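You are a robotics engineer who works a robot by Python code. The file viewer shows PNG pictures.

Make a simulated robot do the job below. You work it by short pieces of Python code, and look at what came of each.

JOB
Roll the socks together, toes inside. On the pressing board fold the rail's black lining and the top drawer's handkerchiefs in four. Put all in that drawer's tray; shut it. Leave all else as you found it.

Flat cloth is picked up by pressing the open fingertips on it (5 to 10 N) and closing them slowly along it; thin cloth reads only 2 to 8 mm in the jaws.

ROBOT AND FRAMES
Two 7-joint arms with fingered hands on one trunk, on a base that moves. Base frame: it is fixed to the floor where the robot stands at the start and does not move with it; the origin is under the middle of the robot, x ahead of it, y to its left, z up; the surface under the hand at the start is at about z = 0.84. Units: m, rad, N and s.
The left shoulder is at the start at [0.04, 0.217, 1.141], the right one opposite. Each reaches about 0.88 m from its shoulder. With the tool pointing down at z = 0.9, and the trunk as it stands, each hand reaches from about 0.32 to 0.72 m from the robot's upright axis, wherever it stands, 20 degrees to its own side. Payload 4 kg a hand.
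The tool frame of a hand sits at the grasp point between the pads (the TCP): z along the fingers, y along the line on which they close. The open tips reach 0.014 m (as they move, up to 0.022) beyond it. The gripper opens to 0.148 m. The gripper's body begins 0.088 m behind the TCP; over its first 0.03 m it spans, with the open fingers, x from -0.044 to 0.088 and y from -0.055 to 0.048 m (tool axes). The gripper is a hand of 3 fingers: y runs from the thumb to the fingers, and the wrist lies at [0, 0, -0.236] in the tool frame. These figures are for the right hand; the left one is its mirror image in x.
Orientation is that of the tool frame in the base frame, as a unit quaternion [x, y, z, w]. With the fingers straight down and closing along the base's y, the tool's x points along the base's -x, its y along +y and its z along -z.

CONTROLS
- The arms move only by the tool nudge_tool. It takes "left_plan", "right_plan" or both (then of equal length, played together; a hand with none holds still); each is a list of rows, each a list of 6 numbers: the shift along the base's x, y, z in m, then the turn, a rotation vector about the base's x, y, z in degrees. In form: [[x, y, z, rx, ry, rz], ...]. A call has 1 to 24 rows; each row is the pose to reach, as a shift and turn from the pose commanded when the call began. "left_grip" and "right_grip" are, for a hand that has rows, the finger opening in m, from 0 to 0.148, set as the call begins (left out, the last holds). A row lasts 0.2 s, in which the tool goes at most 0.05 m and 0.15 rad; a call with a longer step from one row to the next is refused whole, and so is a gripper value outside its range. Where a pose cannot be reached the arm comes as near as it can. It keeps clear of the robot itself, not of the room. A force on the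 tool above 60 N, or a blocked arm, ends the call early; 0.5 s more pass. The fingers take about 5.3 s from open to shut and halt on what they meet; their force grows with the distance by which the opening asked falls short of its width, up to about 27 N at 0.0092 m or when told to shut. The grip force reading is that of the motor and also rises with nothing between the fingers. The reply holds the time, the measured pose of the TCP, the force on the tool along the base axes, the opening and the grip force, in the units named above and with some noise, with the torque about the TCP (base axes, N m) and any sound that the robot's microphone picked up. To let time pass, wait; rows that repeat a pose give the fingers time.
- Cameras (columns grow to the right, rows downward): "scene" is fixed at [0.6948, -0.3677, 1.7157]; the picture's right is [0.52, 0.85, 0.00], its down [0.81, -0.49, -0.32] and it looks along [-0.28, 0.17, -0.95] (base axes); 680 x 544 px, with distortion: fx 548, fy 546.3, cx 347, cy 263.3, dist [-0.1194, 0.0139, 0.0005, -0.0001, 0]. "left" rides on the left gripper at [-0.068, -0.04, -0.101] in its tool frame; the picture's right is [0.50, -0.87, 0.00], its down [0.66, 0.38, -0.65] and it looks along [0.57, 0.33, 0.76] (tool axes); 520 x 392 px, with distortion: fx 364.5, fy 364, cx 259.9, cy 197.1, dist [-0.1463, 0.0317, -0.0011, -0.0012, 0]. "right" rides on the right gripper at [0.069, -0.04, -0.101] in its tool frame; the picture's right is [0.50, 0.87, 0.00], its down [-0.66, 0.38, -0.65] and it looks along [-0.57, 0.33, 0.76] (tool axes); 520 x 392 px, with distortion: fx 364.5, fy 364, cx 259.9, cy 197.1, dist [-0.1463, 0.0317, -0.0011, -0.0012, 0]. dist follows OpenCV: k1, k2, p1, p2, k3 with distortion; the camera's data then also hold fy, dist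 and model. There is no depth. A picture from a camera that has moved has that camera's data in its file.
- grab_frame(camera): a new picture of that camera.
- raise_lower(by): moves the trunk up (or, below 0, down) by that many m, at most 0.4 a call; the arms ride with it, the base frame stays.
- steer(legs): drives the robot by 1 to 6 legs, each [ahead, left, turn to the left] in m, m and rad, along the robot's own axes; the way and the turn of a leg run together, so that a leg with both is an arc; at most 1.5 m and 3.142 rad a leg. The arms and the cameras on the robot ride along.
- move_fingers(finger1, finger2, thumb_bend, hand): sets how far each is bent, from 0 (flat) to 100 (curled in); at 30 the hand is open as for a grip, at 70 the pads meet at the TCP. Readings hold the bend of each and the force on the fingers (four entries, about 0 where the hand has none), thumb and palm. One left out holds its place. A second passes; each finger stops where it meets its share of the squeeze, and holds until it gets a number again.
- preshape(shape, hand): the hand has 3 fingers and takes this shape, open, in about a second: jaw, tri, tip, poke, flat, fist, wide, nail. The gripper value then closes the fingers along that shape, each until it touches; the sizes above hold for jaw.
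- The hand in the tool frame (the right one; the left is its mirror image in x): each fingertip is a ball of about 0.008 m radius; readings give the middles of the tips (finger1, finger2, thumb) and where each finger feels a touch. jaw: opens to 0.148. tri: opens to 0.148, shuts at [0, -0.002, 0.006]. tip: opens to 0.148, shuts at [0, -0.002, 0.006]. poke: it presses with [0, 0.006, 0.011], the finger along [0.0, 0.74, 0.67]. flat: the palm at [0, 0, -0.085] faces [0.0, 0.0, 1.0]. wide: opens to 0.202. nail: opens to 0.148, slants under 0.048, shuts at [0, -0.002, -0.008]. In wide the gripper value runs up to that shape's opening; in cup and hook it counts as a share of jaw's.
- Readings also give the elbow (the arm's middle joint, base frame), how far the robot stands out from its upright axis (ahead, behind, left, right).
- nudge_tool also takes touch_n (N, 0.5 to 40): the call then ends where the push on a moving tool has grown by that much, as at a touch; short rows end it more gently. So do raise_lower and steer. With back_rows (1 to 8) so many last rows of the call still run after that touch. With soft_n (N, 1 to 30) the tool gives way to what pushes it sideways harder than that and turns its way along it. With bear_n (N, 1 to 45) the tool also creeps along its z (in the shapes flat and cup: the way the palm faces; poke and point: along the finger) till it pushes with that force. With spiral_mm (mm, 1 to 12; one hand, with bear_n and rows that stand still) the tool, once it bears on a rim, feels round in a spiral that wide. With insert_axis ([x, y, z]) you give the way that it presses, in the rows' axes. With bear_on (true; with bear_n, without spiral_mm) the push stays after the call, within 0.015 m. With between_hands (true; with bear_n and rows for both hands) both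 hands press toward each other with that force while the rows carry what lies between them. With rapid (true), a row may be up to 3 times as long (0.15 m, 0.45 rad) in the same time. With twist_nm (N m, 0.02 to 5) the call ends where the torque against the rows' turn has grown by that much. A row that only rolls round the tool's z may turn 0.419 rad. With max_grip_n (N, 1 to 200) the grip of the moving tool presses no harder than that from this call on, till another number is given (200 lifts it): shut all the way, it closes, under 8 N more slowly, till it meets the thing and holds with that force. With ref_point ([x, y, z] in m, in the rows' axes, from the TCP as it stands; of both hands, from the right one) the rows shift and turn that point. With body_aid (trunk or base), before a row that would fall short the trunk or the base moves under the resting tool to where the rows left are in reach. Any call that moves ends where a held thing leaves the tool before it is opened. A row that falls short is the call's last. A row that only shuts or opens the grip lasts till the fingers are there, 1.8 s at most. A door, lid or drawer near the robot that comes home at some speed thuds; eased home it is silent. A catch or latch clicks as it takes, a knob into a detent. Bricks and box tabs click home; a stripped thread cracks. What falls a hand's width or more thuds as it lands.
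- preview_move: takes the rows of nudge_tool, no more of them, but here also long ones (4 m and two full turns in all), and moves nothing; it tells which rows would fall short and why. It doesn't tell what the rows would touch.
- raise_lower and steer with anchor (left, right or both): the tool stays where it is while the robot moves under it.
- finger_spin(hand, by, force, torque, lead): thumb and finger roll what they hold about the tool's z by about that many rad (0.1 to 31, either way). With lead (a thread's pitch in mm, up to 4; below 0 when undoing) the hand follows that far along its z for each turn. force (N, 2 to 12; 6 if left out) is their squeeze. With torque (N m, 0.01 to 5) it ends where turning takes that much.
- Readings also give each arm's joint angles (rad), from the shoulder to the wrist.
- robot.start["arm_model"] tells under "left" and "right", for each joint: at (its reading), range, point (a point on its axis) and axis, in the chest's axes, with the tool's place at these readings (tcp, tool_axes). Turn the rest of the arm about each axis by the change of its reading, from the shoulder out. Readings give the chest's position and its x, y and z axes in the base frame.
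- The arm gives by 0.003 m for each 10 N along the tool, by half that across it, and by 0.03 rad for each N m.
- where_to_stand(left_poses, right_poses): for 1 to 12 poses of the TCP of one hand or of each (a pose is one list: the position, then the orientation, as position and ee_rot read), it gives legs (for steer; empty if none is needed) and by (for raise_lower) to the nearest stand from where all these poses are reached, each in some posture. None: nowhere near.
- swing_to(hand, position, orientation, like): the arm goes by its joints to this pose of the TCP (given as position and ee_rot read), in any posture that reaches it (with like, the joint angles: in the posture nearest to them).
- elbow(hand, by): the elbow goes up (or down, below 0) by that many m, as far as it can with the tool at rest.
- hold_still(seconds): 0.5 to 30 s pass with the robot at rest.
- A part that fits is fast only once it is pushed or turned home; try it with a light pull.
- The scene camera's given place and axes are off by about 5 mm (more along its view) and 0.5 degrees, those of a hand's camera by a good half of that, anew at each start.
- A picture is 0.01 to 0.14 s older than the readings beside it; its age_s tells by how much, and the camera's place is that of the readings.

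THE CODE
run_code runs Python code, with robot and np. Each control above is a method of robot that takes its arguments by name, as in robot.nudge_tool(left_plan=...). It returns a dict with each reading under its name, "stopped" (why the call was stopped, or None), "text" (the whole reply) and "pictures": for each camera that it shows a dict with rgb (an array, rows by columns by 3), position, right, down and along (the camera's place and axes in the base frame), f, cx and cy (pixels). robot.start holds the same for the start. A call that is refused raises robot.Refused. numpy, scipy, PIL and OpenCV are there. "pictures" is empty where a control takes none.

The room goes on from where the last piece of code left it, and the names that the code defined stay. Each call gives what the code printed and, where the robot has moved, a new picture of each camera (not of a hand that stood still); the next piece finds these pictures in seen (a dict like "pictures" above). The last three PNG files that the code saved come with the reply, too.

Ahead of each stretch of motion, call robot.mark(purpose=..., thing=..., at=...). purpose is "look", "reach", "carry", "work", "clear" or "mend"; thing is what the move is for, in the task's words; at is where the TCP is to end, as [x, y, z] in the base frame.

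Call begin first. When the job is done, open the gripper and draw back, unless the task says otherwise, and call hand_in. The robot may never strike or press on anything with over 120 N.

Request:
begin()

```text
The code runs in /workdir/runs/start0.
time: 0.0
left_position: [0.4504, 0.041, 1.037]
left_ee_rot: [0.0, 1.0, 0.001, -0.001]
left_ft_force: [0.0, 0.0, 0.0]
left_wrist_torque: [0.0, 0.0, 0.0]
left_width: 0.148
left_grasp_force: 0.0
left_shape: jaw
left_bend: [30.0, 30.0, 30.0]
left_finger forces: [0.1, 0.0, 0.0, 0.0, 0.0, 0.0]
left_fingertips: [[-0.0708, 0.0414, 0.0067], [0.0718, 0.041, 0.0061], [-0.0001, -0.0826, 0.0062]]
left_joint angles: [1.909, 0.346, -1.599, 1.758, -1.878, 1.948, -0.794]
left_elbow: [0.374, 0.312, 1.258]
right_position: [0.3695, -0.3688, 1.0767]
right_ee_rot: [0.0, 1.0, 0.001, -0.001]
right_ft_force: [0.0, 0.0, 0.0]
right_wrist_torque: [0.0, 0.0, 0.0]
right_width: 0.148
right_grasp_force: 0.2
right_shape: jaw
right_bend: [30.0, 30.0, 30.0]
right_finger forces: [0.1, 0.1, 0.0, 0.0, 0.0, 0.1]
right_fingertips: [[0.0718, 0.041, 0.006], [-0.0711, 0.0404, 0.0064], [-0.0001, -0.0815, 0.0058]]
right_joint angles: [-0.178, 2.381, 0.168, 2.026, -1.253, 1.408, 1.628]
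right_elbow: [0.117, -0.465, 1.399]
trunk travel left (down, up): [-0.311, 0.194]
robot x, y, heading: [0.0001, -0.0005, 0.001]
stands out: [0.54, 0.28, 0.37, 0.55]
chest position: [0.0044, -0.0014, 1.1402]
chest axes: [[1.0, 0.0, -0.0039], [0.0, 1.0, 0.0012], [0.0039, -0.0012, 1.0]]
at 0 s; pictures: scene, right, left
```

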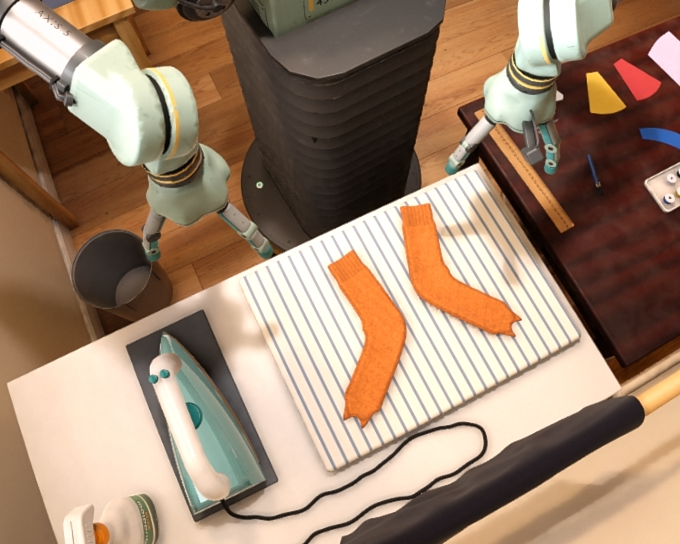

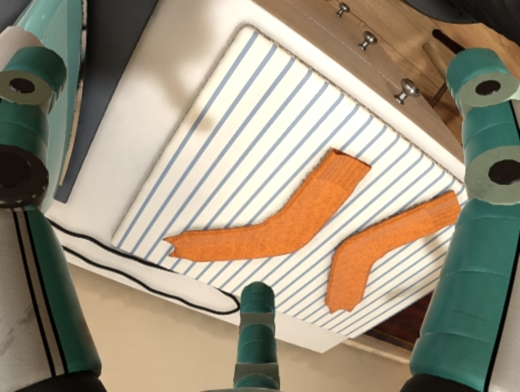

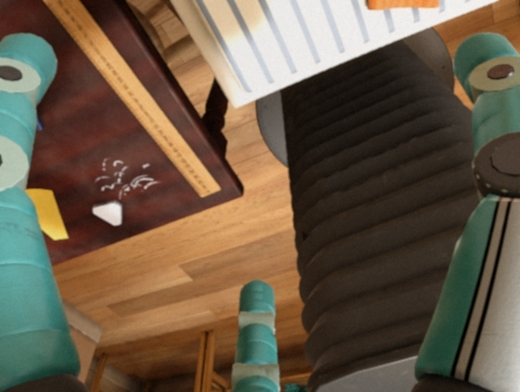

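```python
import numpy as np, cv2, json, os
from PIL import Image
print(robot.start.keys())
for k,v in robot.start['pictures'].items():
    print(k,{a:(b if a!='rgb' else b.shape) for a,b in v.items()})
print(json.dumps(robot.start['arm_model'],default=str)[:4000])
def save(name,rgb,s=2,crop=None):
    im=Image.fromarray(rgb)
    if crop: im=im.crop(crop)
    im=im.resize((int(im.width*s),int(im.height*s)),Image.LANCZOS)
    im.save(name)
for k,v in robot.start['pictures'].items(): save(f's0_{k}.png',v['rgb'],2)
print(os.getcwd())
```

```text
dict_keys(['stopped', 'text', 'time', 'left_position', 'left_ee_rot', 'left_ft_force', 'left_wrist_torque', 'left_width', 'left_grasp_force', 'left_shape', 'left_bend', 'left_finger forces', 'left_fingertips', 'left_joint angles', 'left_elbow', 'right_position', 'right_ee_rot', 'right_ft_force', 'right_wrist_torque', 'right_width', 'right_grasp_force', 'right_shape', 'right_bend', 'right_finger forces', 'right_fingertips', 'right_joint angles', 'right_elbow', 'trunk travel left (down, up)', 'robot x, y, heading', 'stands out', 'chest position', 'chest axes', 'pictures', 'arm_model'])
scene {'position': array([ 0.6948, -0.3677,  1.7157]), 'right': array([0.5207, 0.8538, 0.    ]), 'down': array([ 0.8081, -0.4928, -0.3226]), 'along': array([-0.2754,  0.168 , -0.9465]), 'f': 548.0, 'cx': 347.0, 'cy': 263.3, 'fy': 546.3, 'dist': array([-1.194e-01,  1.390e-02,  5.000e-04, -1.000e-04,  0.000e+00]), 'model': 'radial', 'age_s': 0.03, 'rgb': (544, 680, 3)}
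right {'position': array([ 0.3016, -0.4087,  1.1774]), 'right': array([-0.5004,  0.8658,  0.0018]), 'down': array([0.6549, 0.3771, 0.6549]), 'along': array([ 0.5663,  0.3289, -0.7558]), 'f': 364.5, 'cx': 259.9, 'cy': 197.1, 'fy': 364.0, 'dist': array([-0.1463,  0.0317, -0.0011, -0.0012,  0.    ]), 'model': 'radial', 'age_s': 0.021, 'rgb': (392, 520, 3)}
left {'position': array([0.5194, 0.0013, 1.1381]), 'right': array([-0.4998, -0.8661, -0.0015]), 'down': array([-0.6554,  0.3771,  0.6544]), 'along': array([-0.5662,  0.328 , -0.7562]), 'f': 364.5, 'cx': 259.9, 'cy': 197.1, 'fy': 364.0, 'dist': array([-0.1463,  0.0317, -0.0011, -0.0012,  0.    ]), 'model': 'radial', 'age_s': 0.021, 'rgb': (392, 520, 3)}
{"left": {"at": [1.91026, 0.34488, -1.59855, 1.7572, -1.87815, 1.94866, -0.7936], "range": [[-1.15192, 2.96706], [-0.40143, 2.56563], [-2.56563, 2.56563], [0.03491, 2.51327], [-2.86234, 2.86234], [-2.86234, 2.86234], [-3.00197, 3.00197]], "point": [[0.0356, 0.1478, 0.0008], [0.0356, 0.218, 0.0007], [0.1327, 0.255, 0.0354], [0.3691, 0.3133, 0.1189], [0.4111, 0.2303, 0.1313], [0.4409, 0.0439, 0.1367], [0.4413, 0.0438, 0.0817]], "axis": [[0.0, -1.0, 0.0012], [-0.3366, 0.0012, 0.9416], [-0.8862, -0.3384, -0.3164], [0.3276, 0.025, -0.9445], [-0.1576, 0.9871, -0.0286], [0.6042, 0.6178, 0.5033], [-0.0062, 0.0011, 1.0]], "slides": [false, false, false, false, false, false, false], "tcp": [0.4424, 0.0436, -0.099], "tool_axes": [[-1.0, 0.0002, -0.0062], [0.0002, 1.0, -0.0011], [0.0062, -0.0011, -1.0]]}, "right": {"at": [-0.17872, 2.37976, 0.1672, 2.02633, -1.25384, 1.40831, 1.62822], "range": [[-1.15192, 2.96706], [-0.40143, 2.56563], [-2.56563, 2.56563], [0.03491, 2.51327], [-2.86234, 2.86234], [-2.86234, 2.86234], [-3.00197, 3.00197]], "point": [[0.0356, -0.145, 0.0011], [0.0356, -0.2152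, 0.0012], [0.0494, -0.2907, 0.0794], [0.1114, -0.4633, 0.26], [0.2021, -0.4438, 0.2459], [0.3597, -0.3661, 0.1767], [0.36, -0.3661, 0.1217]], "axis": [[0.0, -1.0, 0.0012], [-0.9848, 0.0002, 0.174], [0.1259, -0.6893, 0.7134], [-0.0455, 0.7144, 0.6983], [0.8346, 0.4114, -0.3664], [-0.0466, 0.8643, -0.5008], [0.0063, -0.0004, -1.0]], "slides": [false, false, false, false, false, false, false], "tcp": [0.3612, -0.3661, -0.059], "tool_axes": [[-1.0, -0.0001, -0.0063], [-0.0001, 1.0, -0.0004], [0.0063, -0.0004, -1.0]]}}
/workdir/runs/start0
at 0 s; pictures: s0_scene.png, s0_right.png, s0_left.png
```

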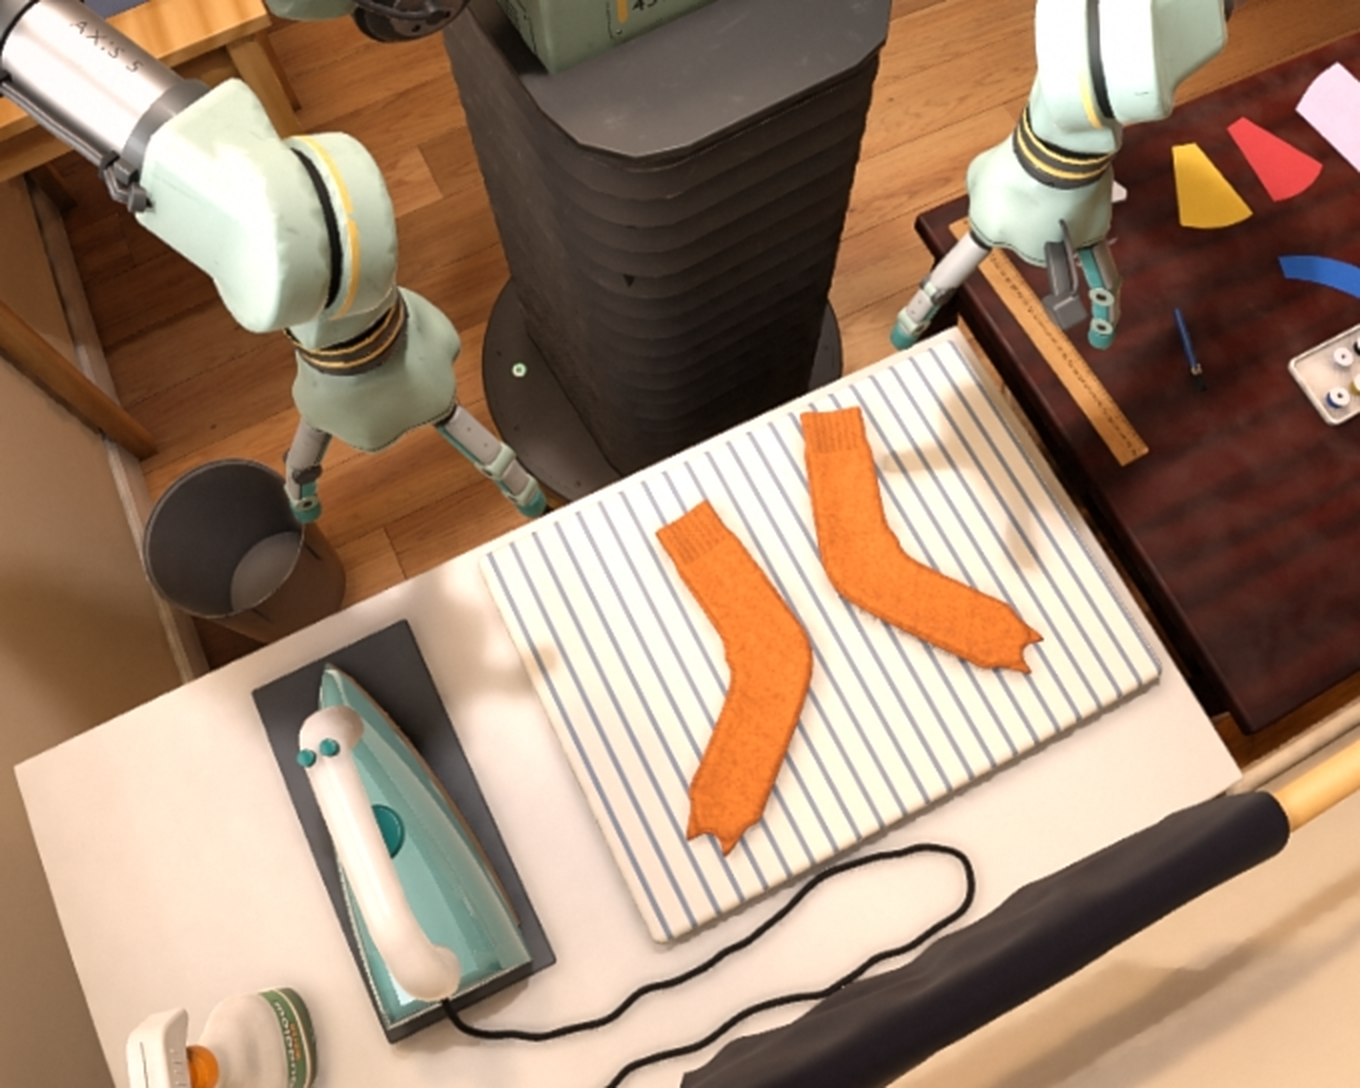

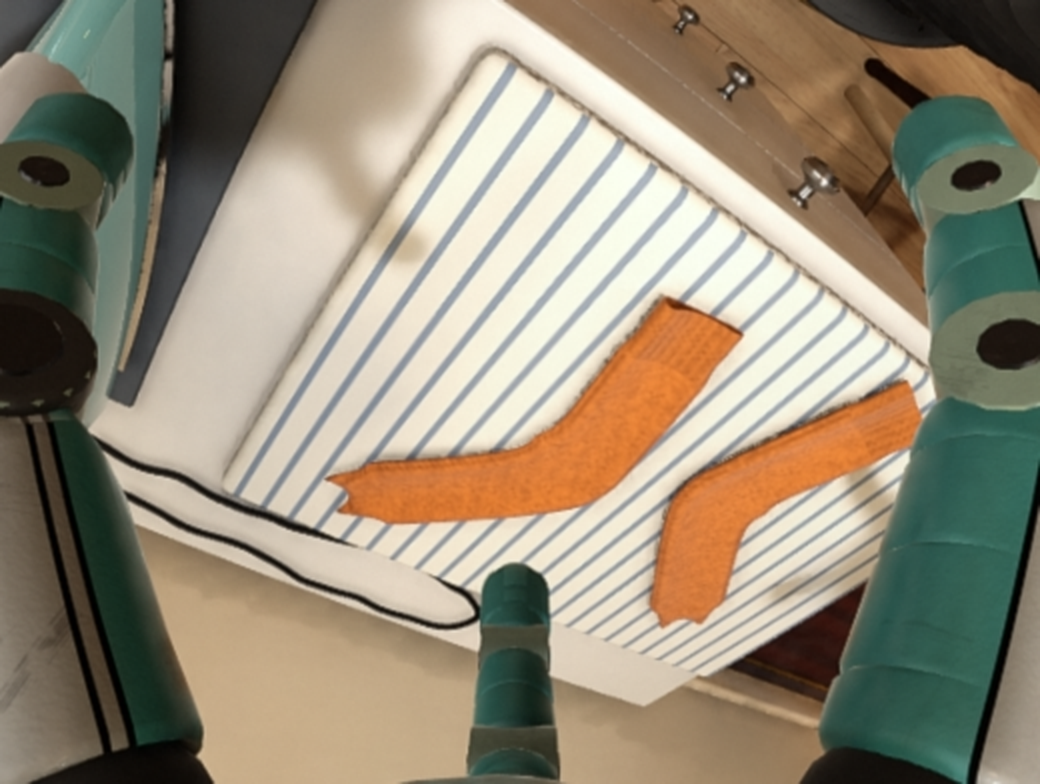

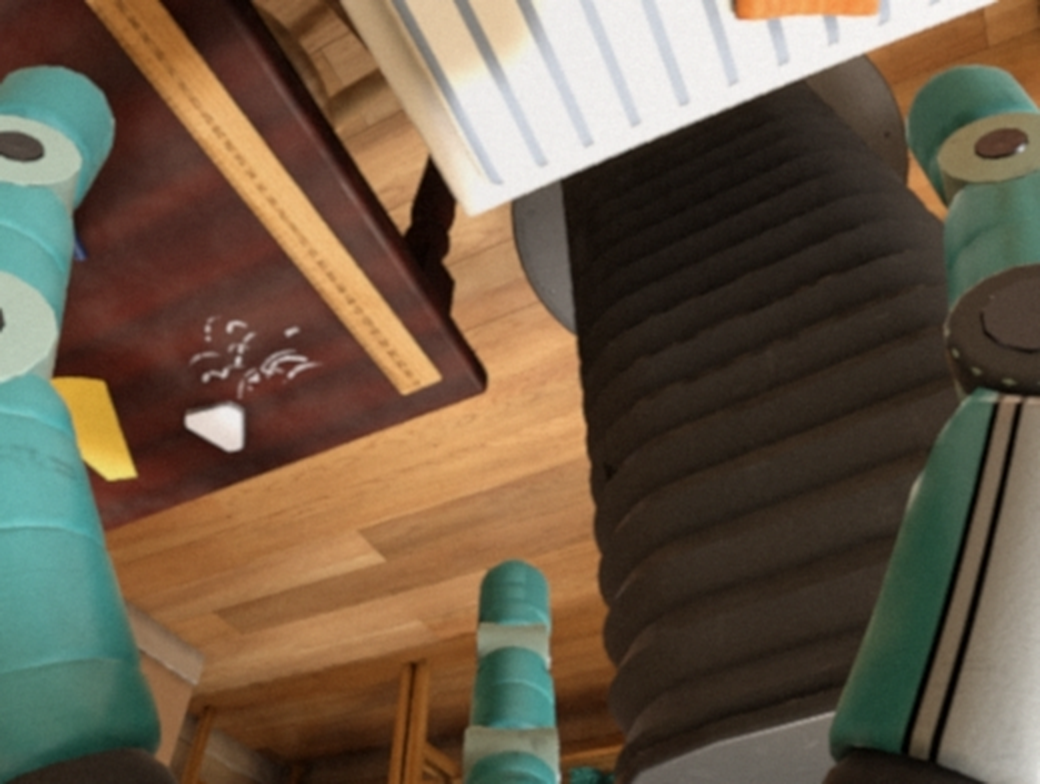

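```python
from scipy.spatial.transform import Rotation as Rot
np.set_printoptions(precision=4,suppress=True,linewidth=160)
def Kof(c): return np.array([[c['f'],0,c['cx']],[0,c['fy'],c['cy']],[0,0,1.]])
def Rof(c): return np.array([c['right'],c['down'],c['along']],float)
def ray(c,uv):
    p=cv2.undistortPointsIter(np.array([[uv]],float),Kof(c),np.array(c['dist'],float),None,None,(3,100,1e-9))[0,0]
    d=Rof(c).T@np.array([p[0],p[1],1.]); return np.array(c['position'],float),d/np.linalg.norm(d)
def onz(c,uv,z):
    o,d=ray(c,uv); return o+d*(z-o[2])/d[2]
def onplane(c,uv,ax,val):
    o,d=ray(c,uv); return o+d*(val-o[ax])/d[ax]
def proj(c,P):
    P=np.atleast_2d(np.array(P,float)); q=(P-np.array(c['position']))@Rof(c).T
    x=q[:,0]/q[:,2]; y=q[:,1]/q[:,2]; k1,k2,p1,p2,k3=c['dist']; r2=x*x+y*y
    f=1+k1*r2+k2*r2*r2+k3*r2**3
    xd=x*f+2*p1*x*y+p2*(r2+2*x*x); yd=y*f+p1*(r2+2*y*y)+2*p2*x*y
    uv=np.stack([c['f']*xd+c['cx'],c['fy']*yd+c['cy']],1)
    uv[(q[:,2]<=0.005)|(r2>2.2)]=-1e4
    return uv
def tri(*obs):
    A=np.zeros((3,3));b=np.zeros(3);rs=[]
    for c,uv in obs:
        o,d=ray(c,uv);M=np.eye(3)-np.outer(d,d);A+=M;b+=M@o;rs.append((o,M))
    p=np.linalg.solve(A,b); return p,[round(float(np.linalg.norm(M@(p-o))),4) for o,M in rs]
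def topview(c,z,xr,yr,res=0.0005,name=None,grid=0.05,pts=None):
    # up = +x, left = +y
    xs=np.arange(xr[1],xr[0],-res); ys=np.arange(yr[1],yr[0],-res)
    X,Y=np.meshgrid(xs,ys,indexing='ij')
    uv=proj(c,np.stack([X.ravel(),Y.ravel(),np.full(X.size,z)],1)).astype(np.float32)
    im=cv2.remap(c['rgb'],uv[:,0].reshape(X.shape),uv[:,1].reshape(X.shape),cv2.INTER_CUBIC)
    raw=im.copy()
    if grid:
        ov=im.copy()
        for x in np.arange(np.ceil(xr[0]/grid)*grid,xr[1],grid):
            r=int(round((xr[1]-x)/res)); cv2.line(ov,(0,r),(im.shape[1],r),(0,160,255),1); cv2.putText(im,f'{x:.2f}',(2,r-2),0,0.45,(255,0,0),1);cv2.putText(ov,f'{x:.2f}',(2,r-2),0,0.45,(255,0,0),1)
        for y in np.arange(np.ceil(yr[0]/grid)*grid,yr[1],grid):
            q=int(round((yr[1]-y)/res)); cv2.line(ov,(q,0),(q,im.shape[0]),(0,160,255),1); cv2.putText(im,f'{y:.2f}',(q+2,12),0,0.45,(255,0,0),1);cv2.putText(ov,f'{y:.2f}',(q+2,12),0,0.45,(255,0,0),1)
        im=cv2.addWeighted(im,0.55,ov,0.45,0)
    if pts is not None:
        for p in pts: cv2.circle(im,(int(round((yr[1]-p[1])/res)),int(round((xr[1]-p[0])/res))),4,(0,255,0),1)
    if name: Image.fromarray(im).save(name)
    return raw
S0=robot.start['pictures']
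sc,rc,lc=S0['scene'],S0['right'],S0['left']
h=lambda u,v:(u/2-0.25,v/2-0.25)
print('sockA toe1',tri((sc,h(688,840)),(rc,h(327,479))))
print('sockA toe2',tri((sc,h(727,855)),(rc,h(338,512))))
print('sockA cuff',tri((sc,h(656,533)),(rc,h(666,297))))
print('sockA cuff2',tri((sc,h(706,501)),(rc,h(743,333))))
print('sockB toe',tri((sc,h(1030,673)),(rc,h(664,627))))
print('sockB cuff',tri((sc,h(802,413)),(rc,h(906,381)),(lc,h(878,13))))
print('sockB cuff2',tri((sc,h(860,408)),(lc,h(738,18))))
print('table far-left corner',tri((sc,h(1241,776)),(rc,h(645,706))))
print('table near-left corner',tri((sc,h(957,327)),(lc,h(470,215))))
print('mat corner',tri((sc,h(555,962)),(rc,h(132,405))))
topview(sc,0.84,(0.2,0.95),(-0.8,0.3),0.001,'top.png')
```

```text
sockA toe1 (array([ 0.6576, -0.3477,  0.8666]), [0.0034, 0.0034])
sockA toe2 (array([ 0.6825, -0.3296,  0.8685]), [0.0024, 0.0024])
sockA cuff (array([ 0.4374, -0.2468,  0.8737]), [0.0009, 0.0009])
sockA cuff2 (array([ 0.4348, -0.1977,  0.8733]), [0.0008, 0.0008])
sockB toe (array([ 0.6901, -0.0525,  0.8678]), [0.0017, 0.0017])
sockB cuff (array([ 0.4101, -0.0844,  0.8676]), [0.0025, 0.0034, 0.0027])
sockB cuff2 (array([ 0.4268, -0.0368,  0.8577]), [0.0003, 0.0003])
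table far-left corner (array([0.8521, 0.0549, 0.8433]), [0.0016, 0.0016])
table near-left corner (array([0.3929, 0.1026, 0.8214]), [0.0004, 0.0004])
mat corner (array([ 0.6832, -0.4787,  0.844 ]), [0.0048, 0.0048])
at 0 s; pictures: top.png
```

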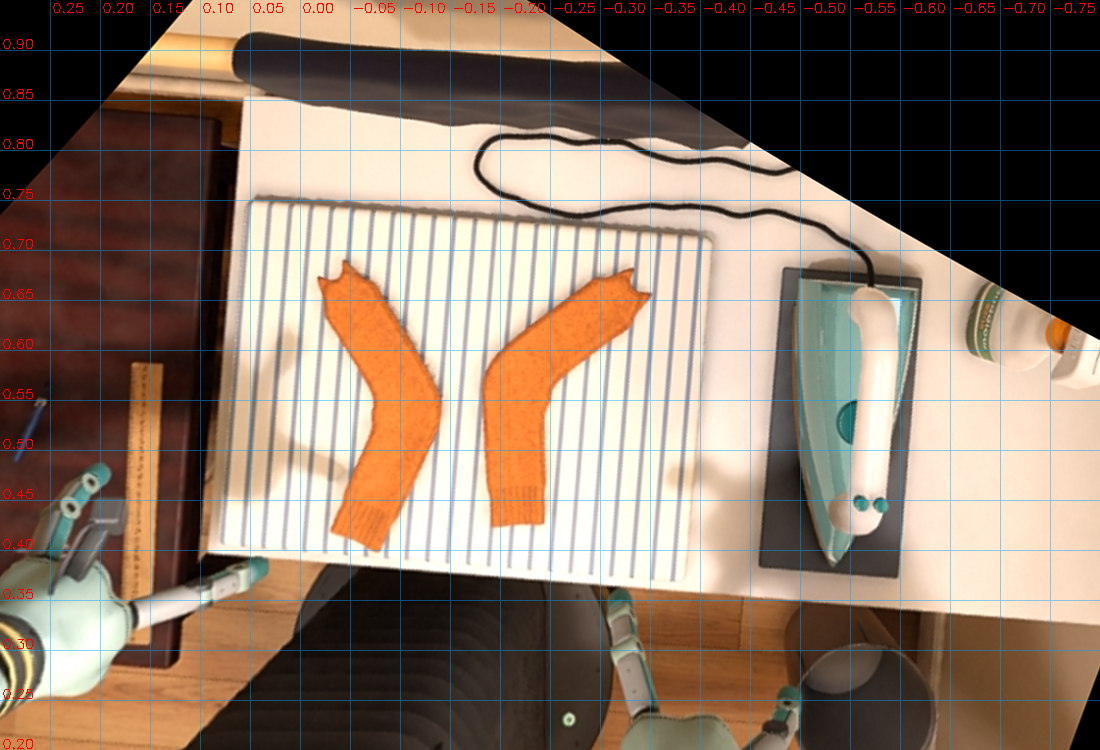

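```python
import time
def grab(cam,n=1):
    cs=[robot.grab_frame(camera=cam)['pictures'][cam] for i in range(n)]
    c=dict(cs[-1]); c['rgb']=np.mean([x['rgb'].astype(float) for x in cs],0).round().astype(np.uint8); return c
t=time.time()
sc=grab('scene',4); rc=grab('right',4)
print(time.time()-t)
save('a.png',sc['rgb'],5,(310,190,540,440))
save('b.png',rc['rgb'],4,(150,0,480,330))
topview(sc,0.865,(0.36,0.76),(-0.42,0.1),0.0004,'top.png')
for nm,uv in dict(k1=(820,176),k2=(738,75),k3=(688,15)).items():
    print(nm,ray(rc,h(*uv)), onplane(rc,h(*uv),0,0.37))
```

```text
3.719644069671631
k1 (array([ 0.3016, -0.4087,  1.1774]), array([ 0.1304,  0.5141, -0.8478])) [ 0.37   -0.139   0.7327]
k2 (array([ 0.3016, -0.4087,  1.1774]), array([ 0.0965,  0.3729, -0.9228])) [ 0.37   -0.1443  0.5231]
k3 (array([ 0.3016, -0.4087,  1.1774]), array([ 0.0745,  0.2849, -0.9557])) [ 0.37   -0.147   0.2996]
at 0 s; pictures: a.png, b.png, top.png
```

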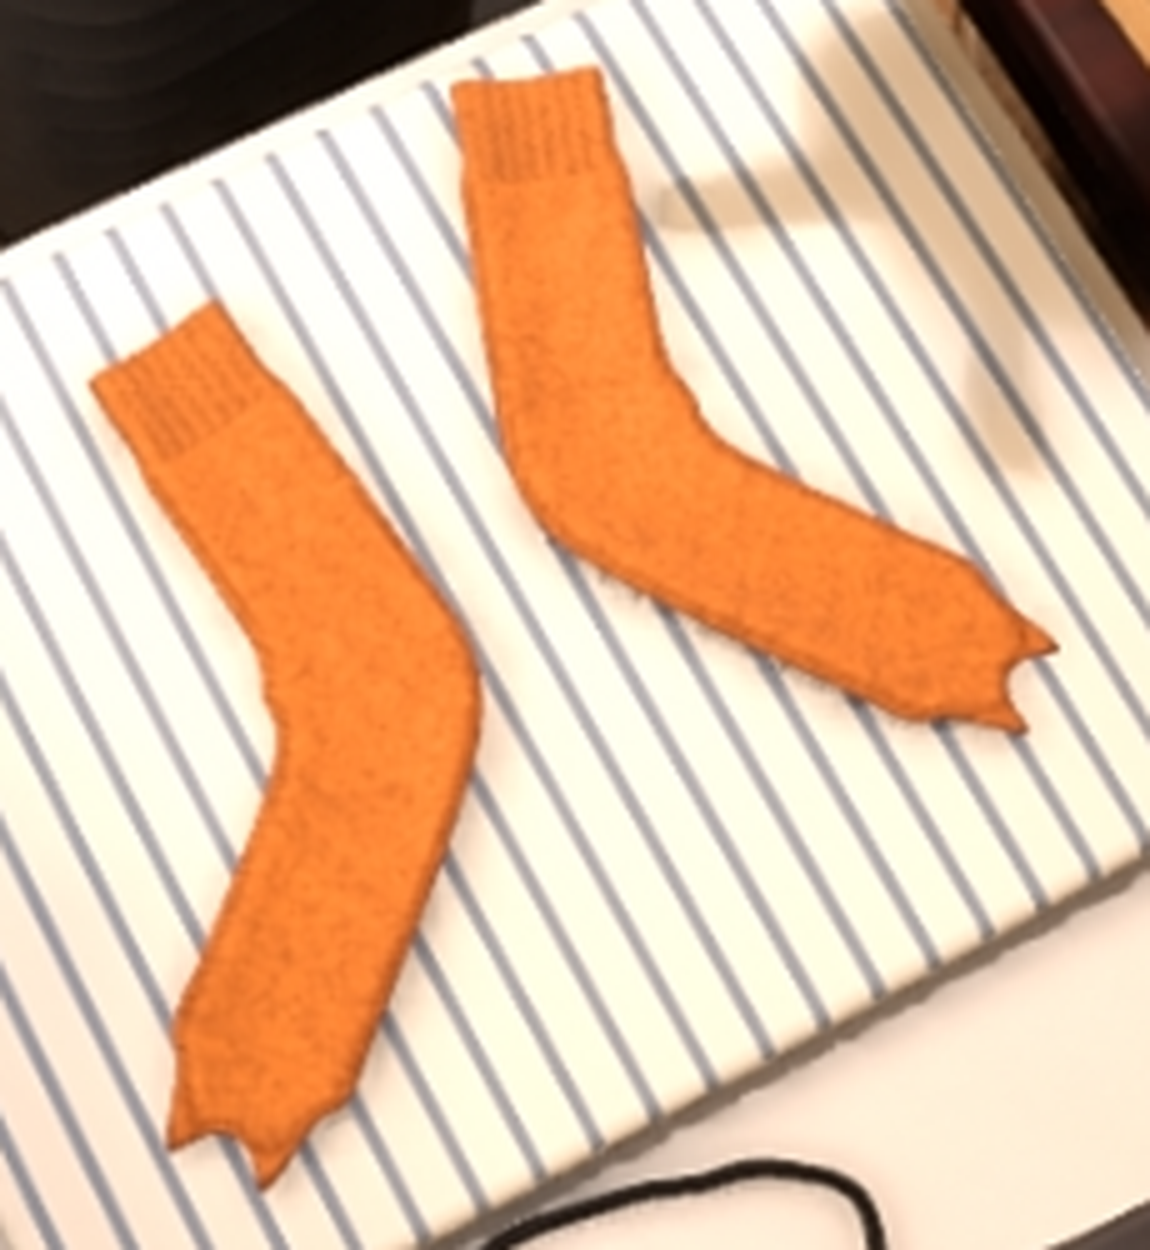

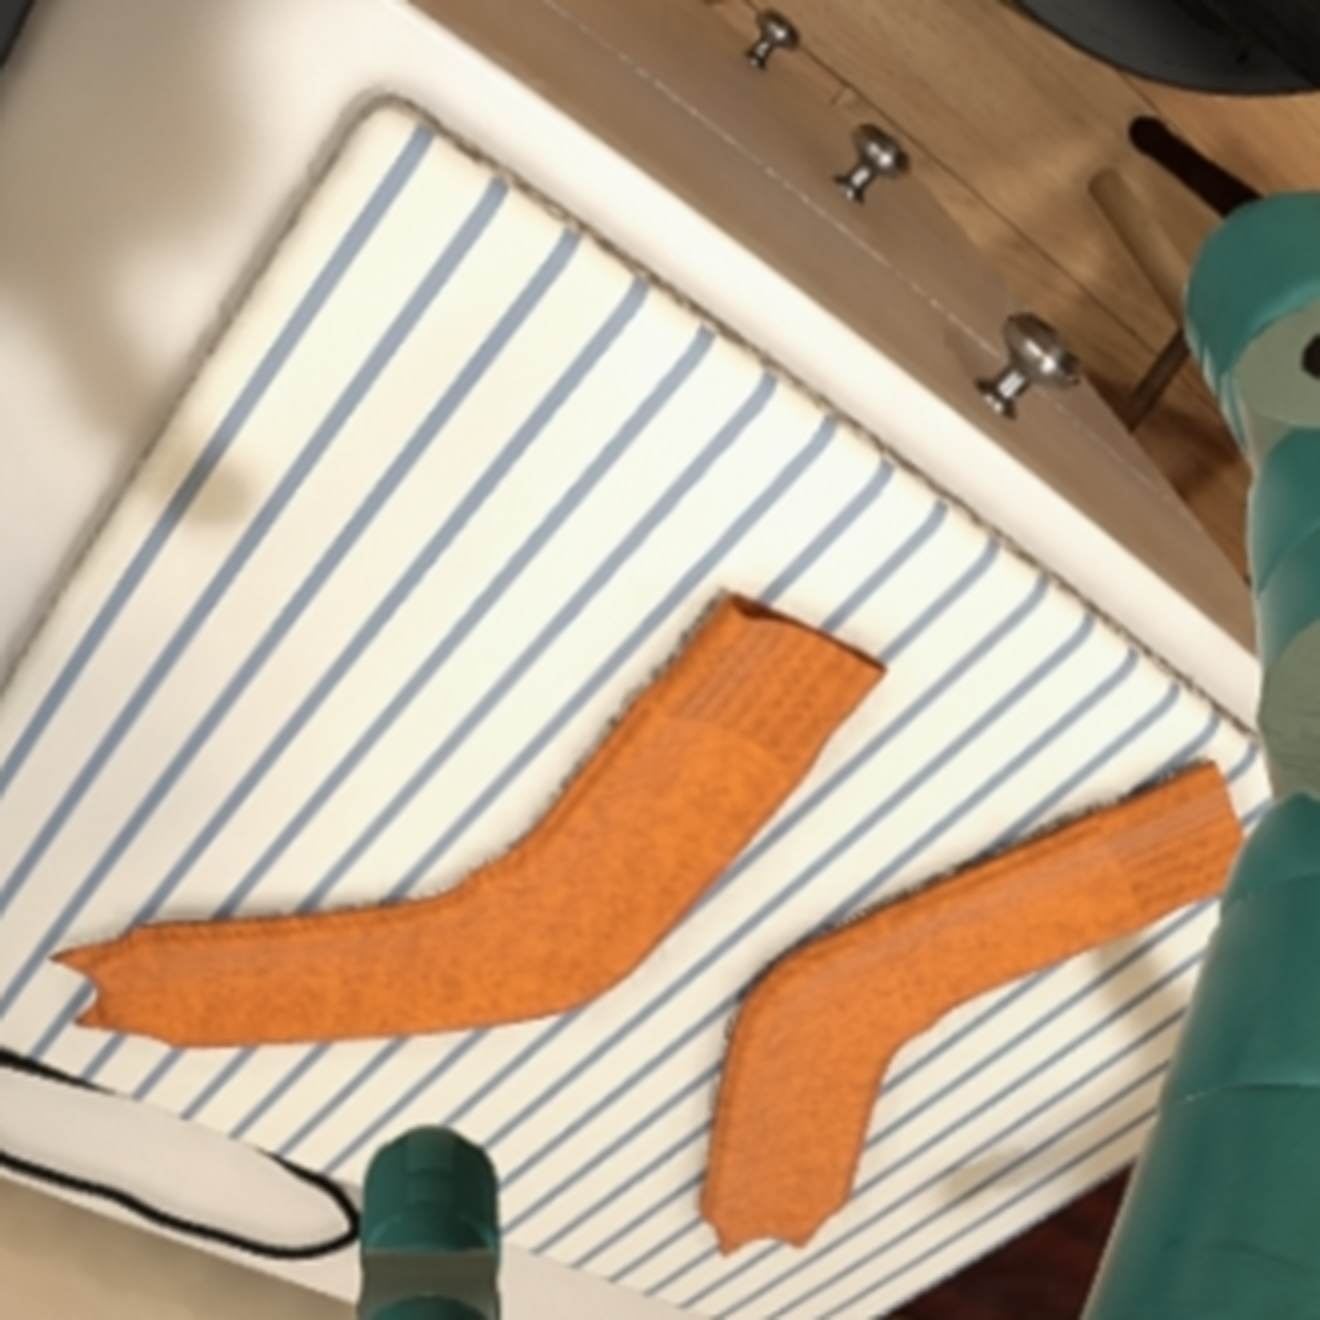

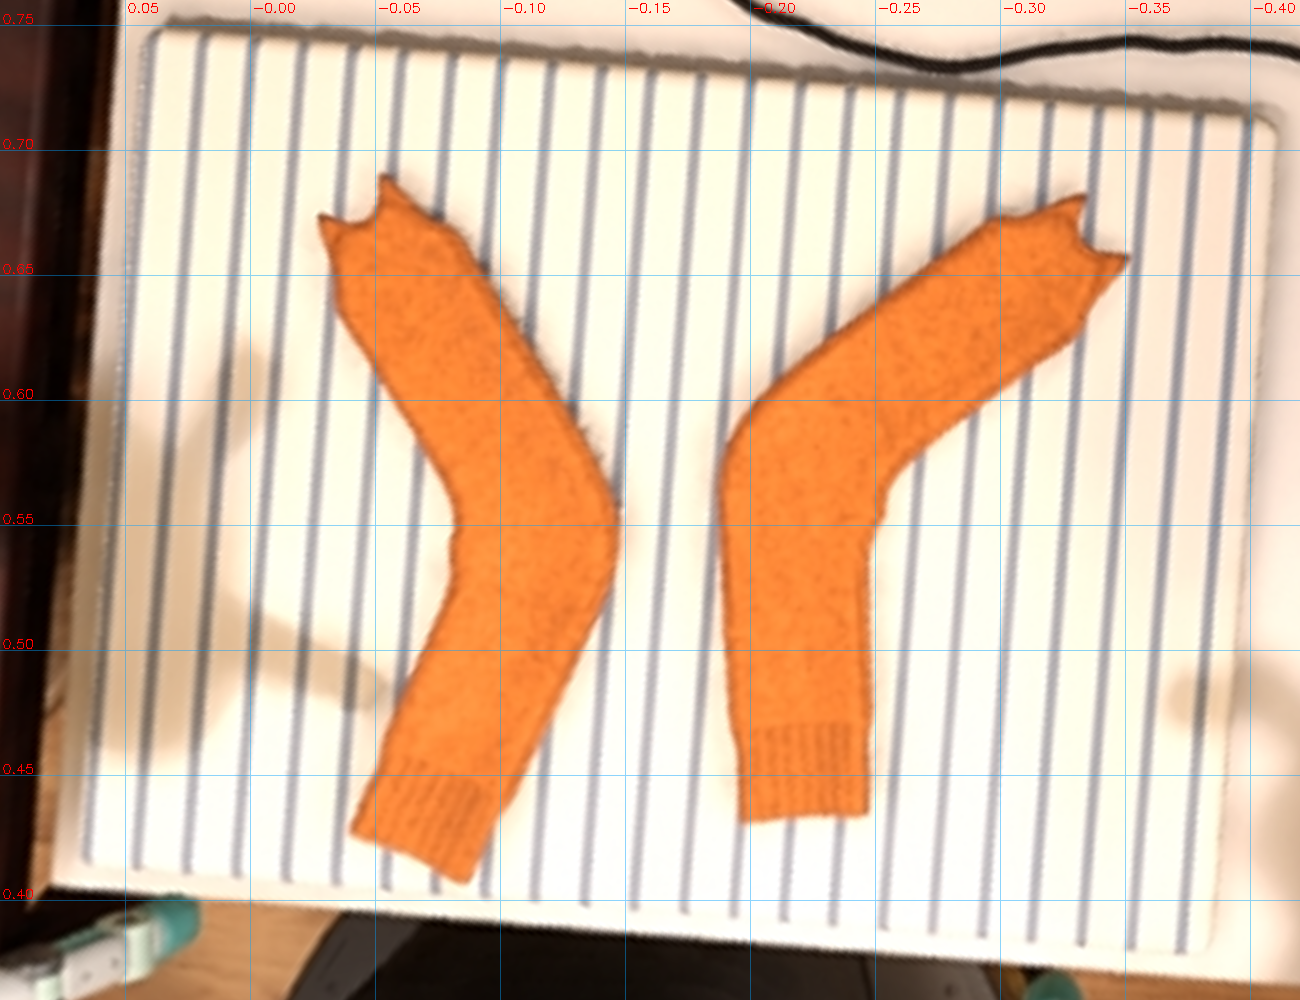

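```python
topview(sc,0.0,(-0.9,0.9),(-1.3,0.9),0.002,'floor.png',grid=0.2)
topview(lc,0.0,(-1.8,0.6),(-1.0,1.6),0.0025,'floorL.png',grid=0.2)
print('side table corner',tri((sc,h(916,220)),(lc,h(487,385))))
print('ruler end',tri((sc,h(950,225)),(lc,h(440,378))))
print('eraser',tri((sc,h(1118,192)),(lc,h(200,420))))
print('yellow',tri((sc,h(1172,146)),(lc,h(137,477))))
# arm model
AM=robot.start['arm_model']
def fk(side,q,chest=None):
    m=AM[side]; R=np.eye(3); t=np.zeros(3); pts=[]; axs=[]
    for i in range(7):
        p=R@np.array(m['point'][i])+t; a=R@np.array(m['axis'][i]); a/=np.linalg.norm(a)
        pts.append(p); axs.append(a)
        Ri=Rot.from_rotvec(a*(q[i]-m['at'][i])).as_matrix()
        R=Ri@R; t=Ri@(t-p)+p
    tcp=R@np.array(m['tcp'])+t; Rt=R@np.array(m['tool_axes']).T
    pts=np.array(pts); axs=np.array(axs)
    if chest is not None:
        cp,cR=chest; return cR@tcp+cp,cR@Rt,pts@cR.T+cp,axs@cR.T
    return tcp,Rt,pts,axs
def chest_of(r): return np.array(r['chest position']),np.array(r['chest axes']).T
last=robot.start
for s in ('left','right'):
    o=fk(s,last[s+'_joint angles'],chest_of(last)); print(s,o[0],Rot.from_matrix(o[1]).as_quat()); print(o[2])
```

```text
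side table corner (array([0.2294, 0.197 , 0.7215]), [0.0017, 0.0017])
ruler end (array([0.2576, 0.2196, 0.73  ]), [0.0011, 0.0011])
eraser (array([0.3207, 0.4007, 0.739 ]), [0.0002, 0.0002])
yellow (array([0.3066, 0.489 , 0.748 ]), [0.0001, 0.0001])
left [0.4463 0.0427 1.0389] [ 0.0002  1.     -0.      0.0006]
[[0.04   0.1464 1.141 ]
 [0.04   0.2166 1.141 ]
 [0.1372 0.2537 1.1753]
 [0.374  0.3122 1.2576]
 [0.4161 0.2292 1.2696]
 [0.446  0.0428 1.2746]
 [0.4461 0.0427 1.2196]]
right [ 0.3656 -0.3671  1.08  ] [-0.0004  1.      0.0002  0.0019]
[[ 0.04   -0.1464  1.141 ]
 [ 0.04   -0.2166  1.141 ]
 [ 0.0541 -0.2921  1.2192]
 [ 0.1167 -0.4647  1.3996]
 [ 0.2073 -0.4451  1.3853]
 [ 0.3647 -0.3673  1.3157]
 [ 0.3649 -0.3673  1.2607]]
at 0 s; pictures: floor.png, floorL.png
```

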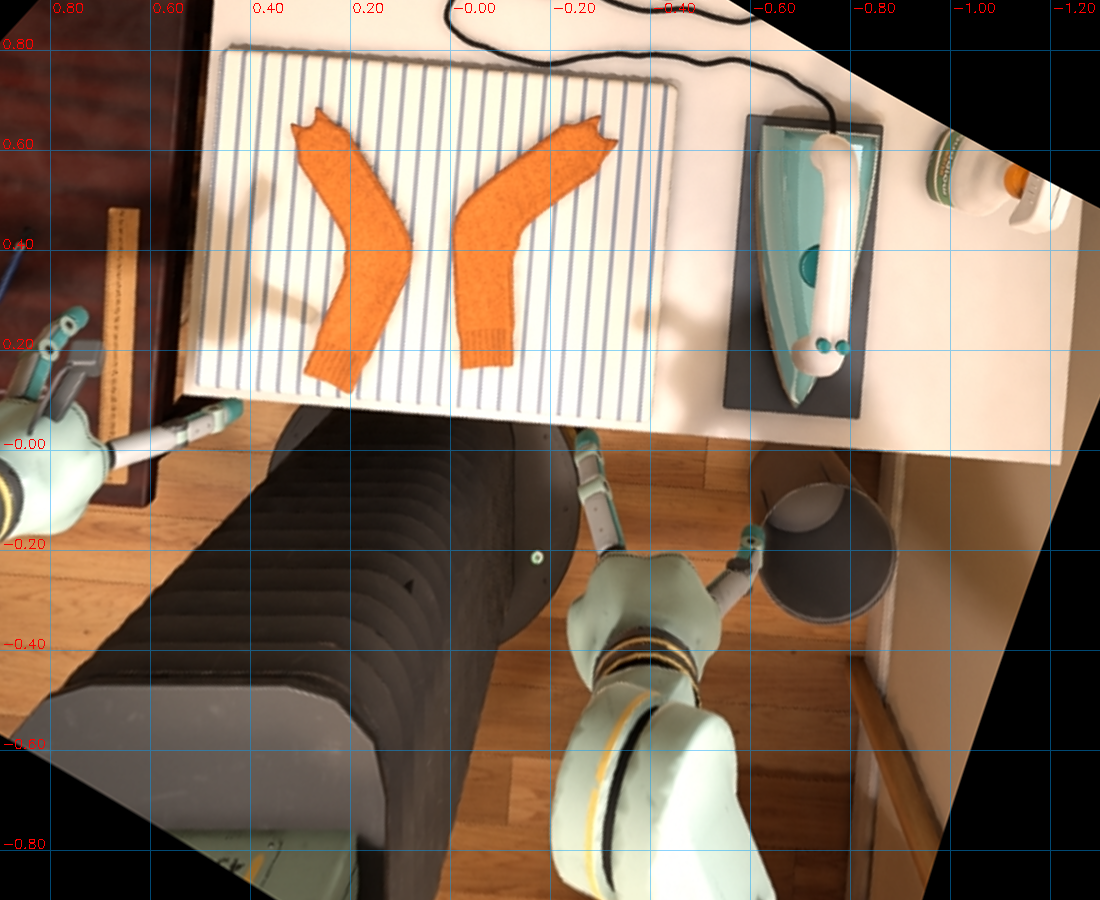

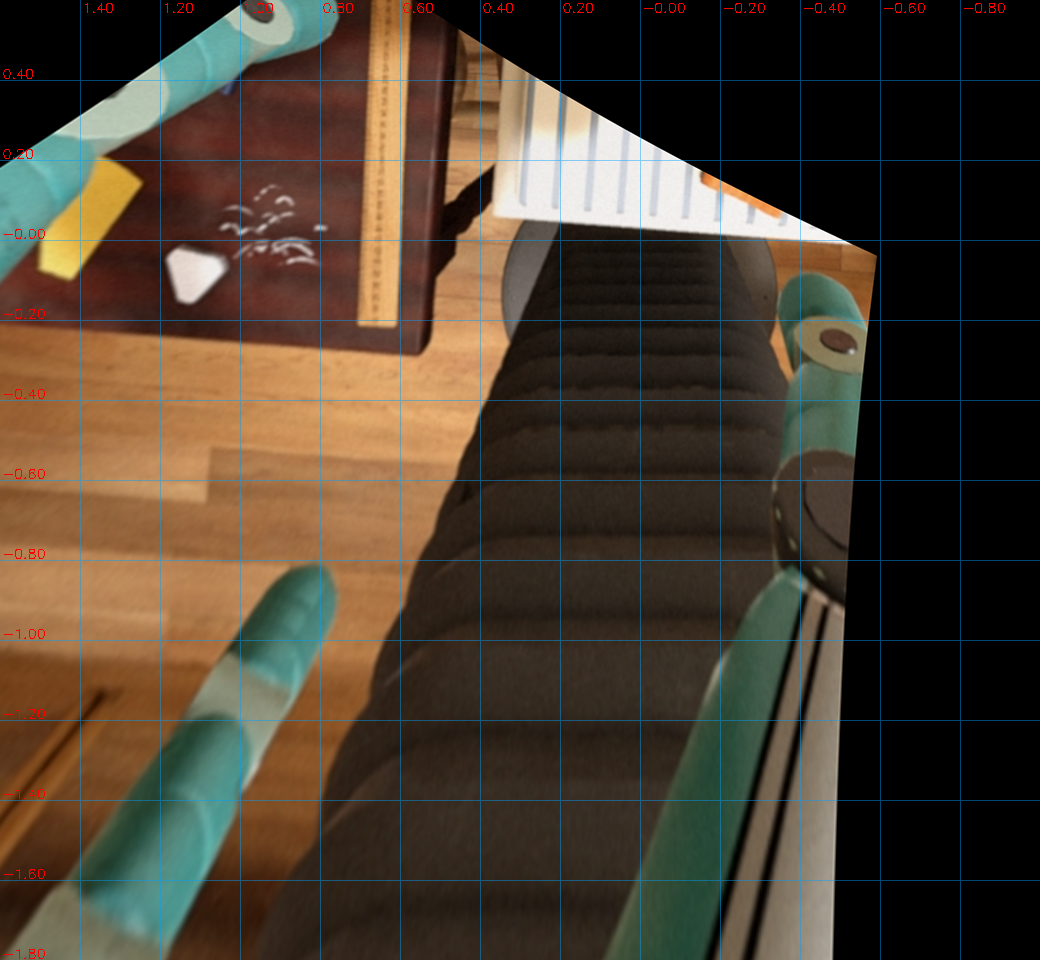

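```python
from scipy.spatial.transform import Slerp
from scipy.interpolate import PchipInterpolator
cmd={}
def meas(s,r=None):
    r=r or last
    return np.array(r[s+'_position'],float),Rot.from_quat(r[s+'_ee_rot'])
def sync(*sides):
    for s in (sides or ('left','right')): cmd[s]=meas(s)
def show(r=None,sides=('left','right')):
    r=r or last
    print('t',r['time'],'stopped',r['stopped'])
    for s in sides:
        p,R=meas(s,r); M=R.as_matrix()
        print(s,'p',p,'z',M[:,2].round(2),'y',M[:,1].round(2),'F',r[s+'_ft_force'],'w',r[s+'_width'],'gf',r[s+'_grasp_force'],'ff',r[s+'_finger forces'],'\n    q',r[s+'_joint angles'],'elb',r[s+'_elbow'])
def upd(r):
    global last
    last=r; return r
DOWN=Rot.from_quat([0,1,0,0])
def ori(yaw,tilt=0,tdir=0):
    """yaw: heading (deg) of the tool's y (thumb->fingers) for a vertical tool; then the wrist leans by tilt toward heading tdir"""
    R=Rot.from_euler('z',yaw-90,degrees=True)*DOWN
    d=np.radians(tdir); ax=np.array([-np.sin(d),np.cos(d),0])
    return Rot.from_rotvec(ax*np.radians(tilt))*R
def dense(start,wps,n=40):
    P=np.array([start[0]]+[np.array(w[0],float) for w in wps]); Rs=[start[1]]+[w[1] for w in wps]
    d=[max(np.linalg.norm(P[i+1]-P[i]),0.25*(Rs[i+1]*Rs[i].inv()).magnitude(),1e-4) for i in range(len(wps))]
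    return P,Rs,np.array(d)
def mkpath(starts,wpss,v=0.035,w=0.12,ease=True,nmin=1):
    """starts/wpss: dict by side; the same number of waypoints for each; returns dict of lists of absolute poses"""
    D={s:dense(starts[s],wpss[s]) for s in wpss}
    d=np.max([D[s][2] for s in D],0); u=np.r_[0,np.cumsum(d)]
    uu=np.linspace(0,u[-1],400); F={}; cost=np.zeros(399)
    for s in D:
        P,Rs,_=D[s]; fp=PchipInterpolator(u,P) if len(u)>2 else (lambda x,P=P:P[0]+np.outer(np.atleast_1d(x)/u[-1],P[1]-P[0]))
        fr=Slerp(u,Rot.concatenate(Rs)); F[s]=(fp,fr)
        pp=fp(uu); rr=fr(np.clip(uu,0,u[-1]))
        cost=np.maximum(cost,np.maximum(np.linalg.norm(np.diff(pp,axis=0),axis=1)/v,(rr[1:]*rr[:-1].inv()).magnitude()/w))
    c=np.r_[0,np.cumsum(cost+1e-9)]; tot=c[-1]
    if ease and tot>2:
        n=int(np.ceil(tot+1.2)); n=max(n,nmin); sp=np.ones(n); sp[0]=0.5; sp[-1]=0.3
    else:
        n=max(int(np.ceil(tot)),nmin); sp=np.ones(n)
    ts=np.interp(np.cumsum(sp)/sp.sum()*tot,c,uu); ts=np.clip(ts,0,u[-1]); ts[-1]=u[-1]
    return {s:[(np.array(F[s][0](np.array([t]))[0]),F[s][1](t)) for t in ts] for s in F}
def rel(base,poses): return [[*map(float,(p-base[0])),*map(float,(R*base[1].inv()).as_rotvec(degrees=True))] for p,R in poses]
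def play(paths,grips=None,**kw):
    n=len(next(iter(paths.values()))); k=int(np.ceil(n/24)); step=int(np.ceil(n/k))
    for i in range(0,n,step):
        a={s+'_plan':rel(cmd[s],paths[s][i:i+step]) for s in paths}
        if grips and i==0: a.update({s+'_grip':float(g) for s,g in grips.items() if g is not None})
        r=upd(robot.nudge_tool(**a,**kw))
        for s in paths:
            cmd[s]=paths[s][i:i+step][-1]
            e=np.linalg.norm(meas(s)[0]-cmd[s][0])
            if r['stopped'] or 'bear_n' in kw or 'soft_n' in kw or e>0.012:
                if e>0.012 and not kw: print('off by',s,round(e,4))
                cmd[s]=meas(s)
        if r['stopped']: print('STOP:',r['stopped']); break
    return r
def go(left=None,right=None,lg=None,rg=None,v=0.035,w=0.12,hold=0,nmin=1,ease=True,**kw):
    wp={s:x for s,x in (('left',left),('right',right)) if x is not None}
    paths=mkpath(cmd,wp,v,w,ease,nmin)
    for s in paths: paths[s]+= [paths[s][-1]]*hold
    return play(paths,{s:g for s,g in (('left',lg),('right',rg)) if s in wp},**kw)
def prev(left=None,right=None):
    a={s+'_plan':rel(cmd[s],[(np.array(p,float),R) for p,R in x]) for s,x in (('left',left),('right',right)) if x is not None}
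    r=robot.preview_move(**a); print(r['text'][:1500]); return r
sync()
robot.mark(purpose='reach',thing='socks',at=[0.49,-0.157,1.037])
r=upd(robot.steer(legs=[[0.047,-0.158,-0.083]])); sync(); print(r['text'])
```

```text
time: 2.0
left_position: [0.4933, -0.1543, 1.0365]
left_ee_rot: [0.042, 0.999, 0.003, -0.002]
left_ft_force: [-0.1, -0.2, 1.1]
left_wrist_torque: [0.01, -0.01, 0.01]
left_width: 0.148
left_grasp_force: 0.1
left_shape: jaw
left_bend: [30.0, 30.0, 30.0]
left_finger forces: [0.0, 0.1, 0.0, 0.1, 0.0, 0.0]
left_fingertips: [[-0.0708, 0.0414, 0.0067], [0.0718, 0.041, 0.0061], [-0.0001, -0.0826, 0.0062]]
left_joint angles: [1.909, 0.342, -1.6, 1.754, -1.878, 1.95, -0.796]
left_elbow: [0.439, 0.123, 1.258]
right_position: [0.3791, -0.556, 1.0757]
right_ee_rot: [0.041, 0.999, 0.003, -0.002]
right_ft_force: [0.1, -0.4, 0.4]
right_wrist_torque: [0.07, 0.03, 0.0]
right_width: 0.148
right_grasp_force: 0.1
right_shape: jaw
right_bend: [30.0, 30.0, 30.0]
right_finger forces: [0.0, 0.1, 0.0, 0.0, 0.0, 0.0]
right_fingertips: [[0.0718, 0.041, 0.006], [-0.0711, 0.0404, 0.0064], [-0.0001, -0.0815, 0.0058]]
right_joint angles: [-0.18, 2.379, 0.168, 2.025, -1.253, 1.41, 1.627]
right_elbow: [0.119, -0.629, 1.399]
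trunk travel left (down, up): [-0.311, 0.194]
robot x, y, heading: [0.0397, -0.1534, -0.083]
stands out: [0.55, 0.28, 0.36, 0.55]
chest position: [0.0453, -0.1597, 1.1402]
chest axes: [[0.9966, -0.0821, -0.0043], [0.0821, 0.9966, 0.0029], [0.004, -0.0033, 1.0]]
at 2 s; pictures: scene, right, left
```

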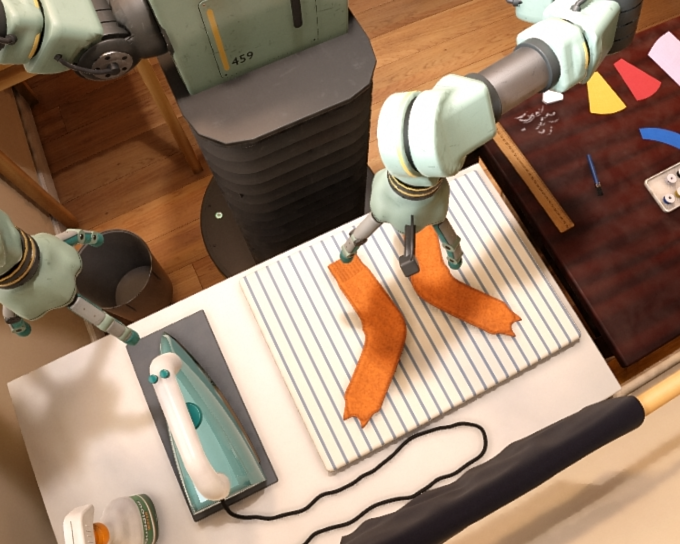

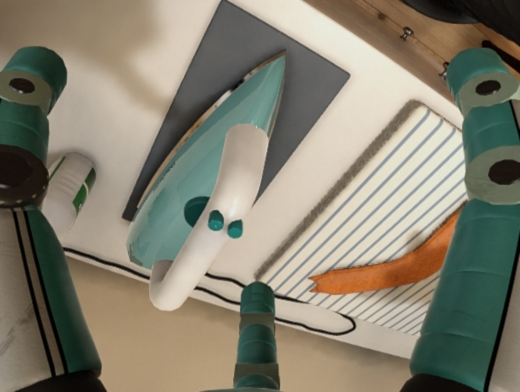

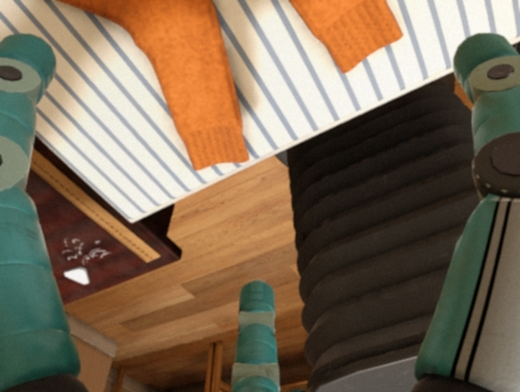

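```python
sc1=grab('scene',2); rc1=grab('right',2); lc1=grab('left',2)
save('a.png',rc1['rgb'],2); save('b.png',lc1['rgb'],2)
print('B cuff L',tri((sc,h(860,408)),(lc,h(738,18)),(lc1,(194,168))))
print('B cuff R',tri((sc,h(802,413)),(lc,h(878,13)),(lc1,(248,160)),(rc,h(906,381))))
print('A cuff L',tri((sc,h(706,501)),(rc,h(743,333)),(lc1,(344,72))))
print('A cuff R',tri((sc,h(656,533)),(rc,h(666,297)),(lc1,(403,36))))
print('iron btn',tri((sc,h(328,747)),(rc1,(236,229))),tri((sc,h(306,757)),(rc1,(216,220))))
print('mat corner near left',tri((sc,h(407,620)),(rc1,(350,73))))
print('A toe',tri((sc,h(688,840)),(rc,h(327,479)),(rc1,(308,278))))
print('knob2',tri((rc,h(738,75)),(rc1,(450,68))),'knob3',tri((rc,h(688,15)),(rc1,(409,32))))
```

```text
B cuff L (array([ 0.4292, -0.0366,  0.865 ]), [0.0029, 0.0008, 0.0022])
B cuff R (array([ 0.4101, -0.0839,  0.8682]), [0.0028, 0.0023, 0.0017, 0.0036])
A cuff L (array([ 0.4352, -0.1946,  0.8696]), [0.0032, 0.0008, 0.003])
A cuff R (array([ 0.4374, -0.2442,  0.8702]), [0.0029, 0.0012, 0.003])
iron btn (array([ 0.4887, -0.5257,  0.9919]), [0.0021, 0.0021]) (array([ 0.487 , -0.5418,  0.991 ]), [0.002, 0.002])
mat corner near left (array([ 0.3889, -0.4569,  0.8493]), [0.0, 0.0])
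A toe (array([ 0.6578, -0.3478,  0.8668]), [0.0032, 0.0036, 0.0005])
knob2 (array([ 0.3745, -0.1273,  0.481 ]), [0.0001, 0.0001]) knob3 (array([ 0.3761, -0.1248,  0.2253]), [0.0003, 0.0003])
at 2 s; pictures: a.png, b.png
```

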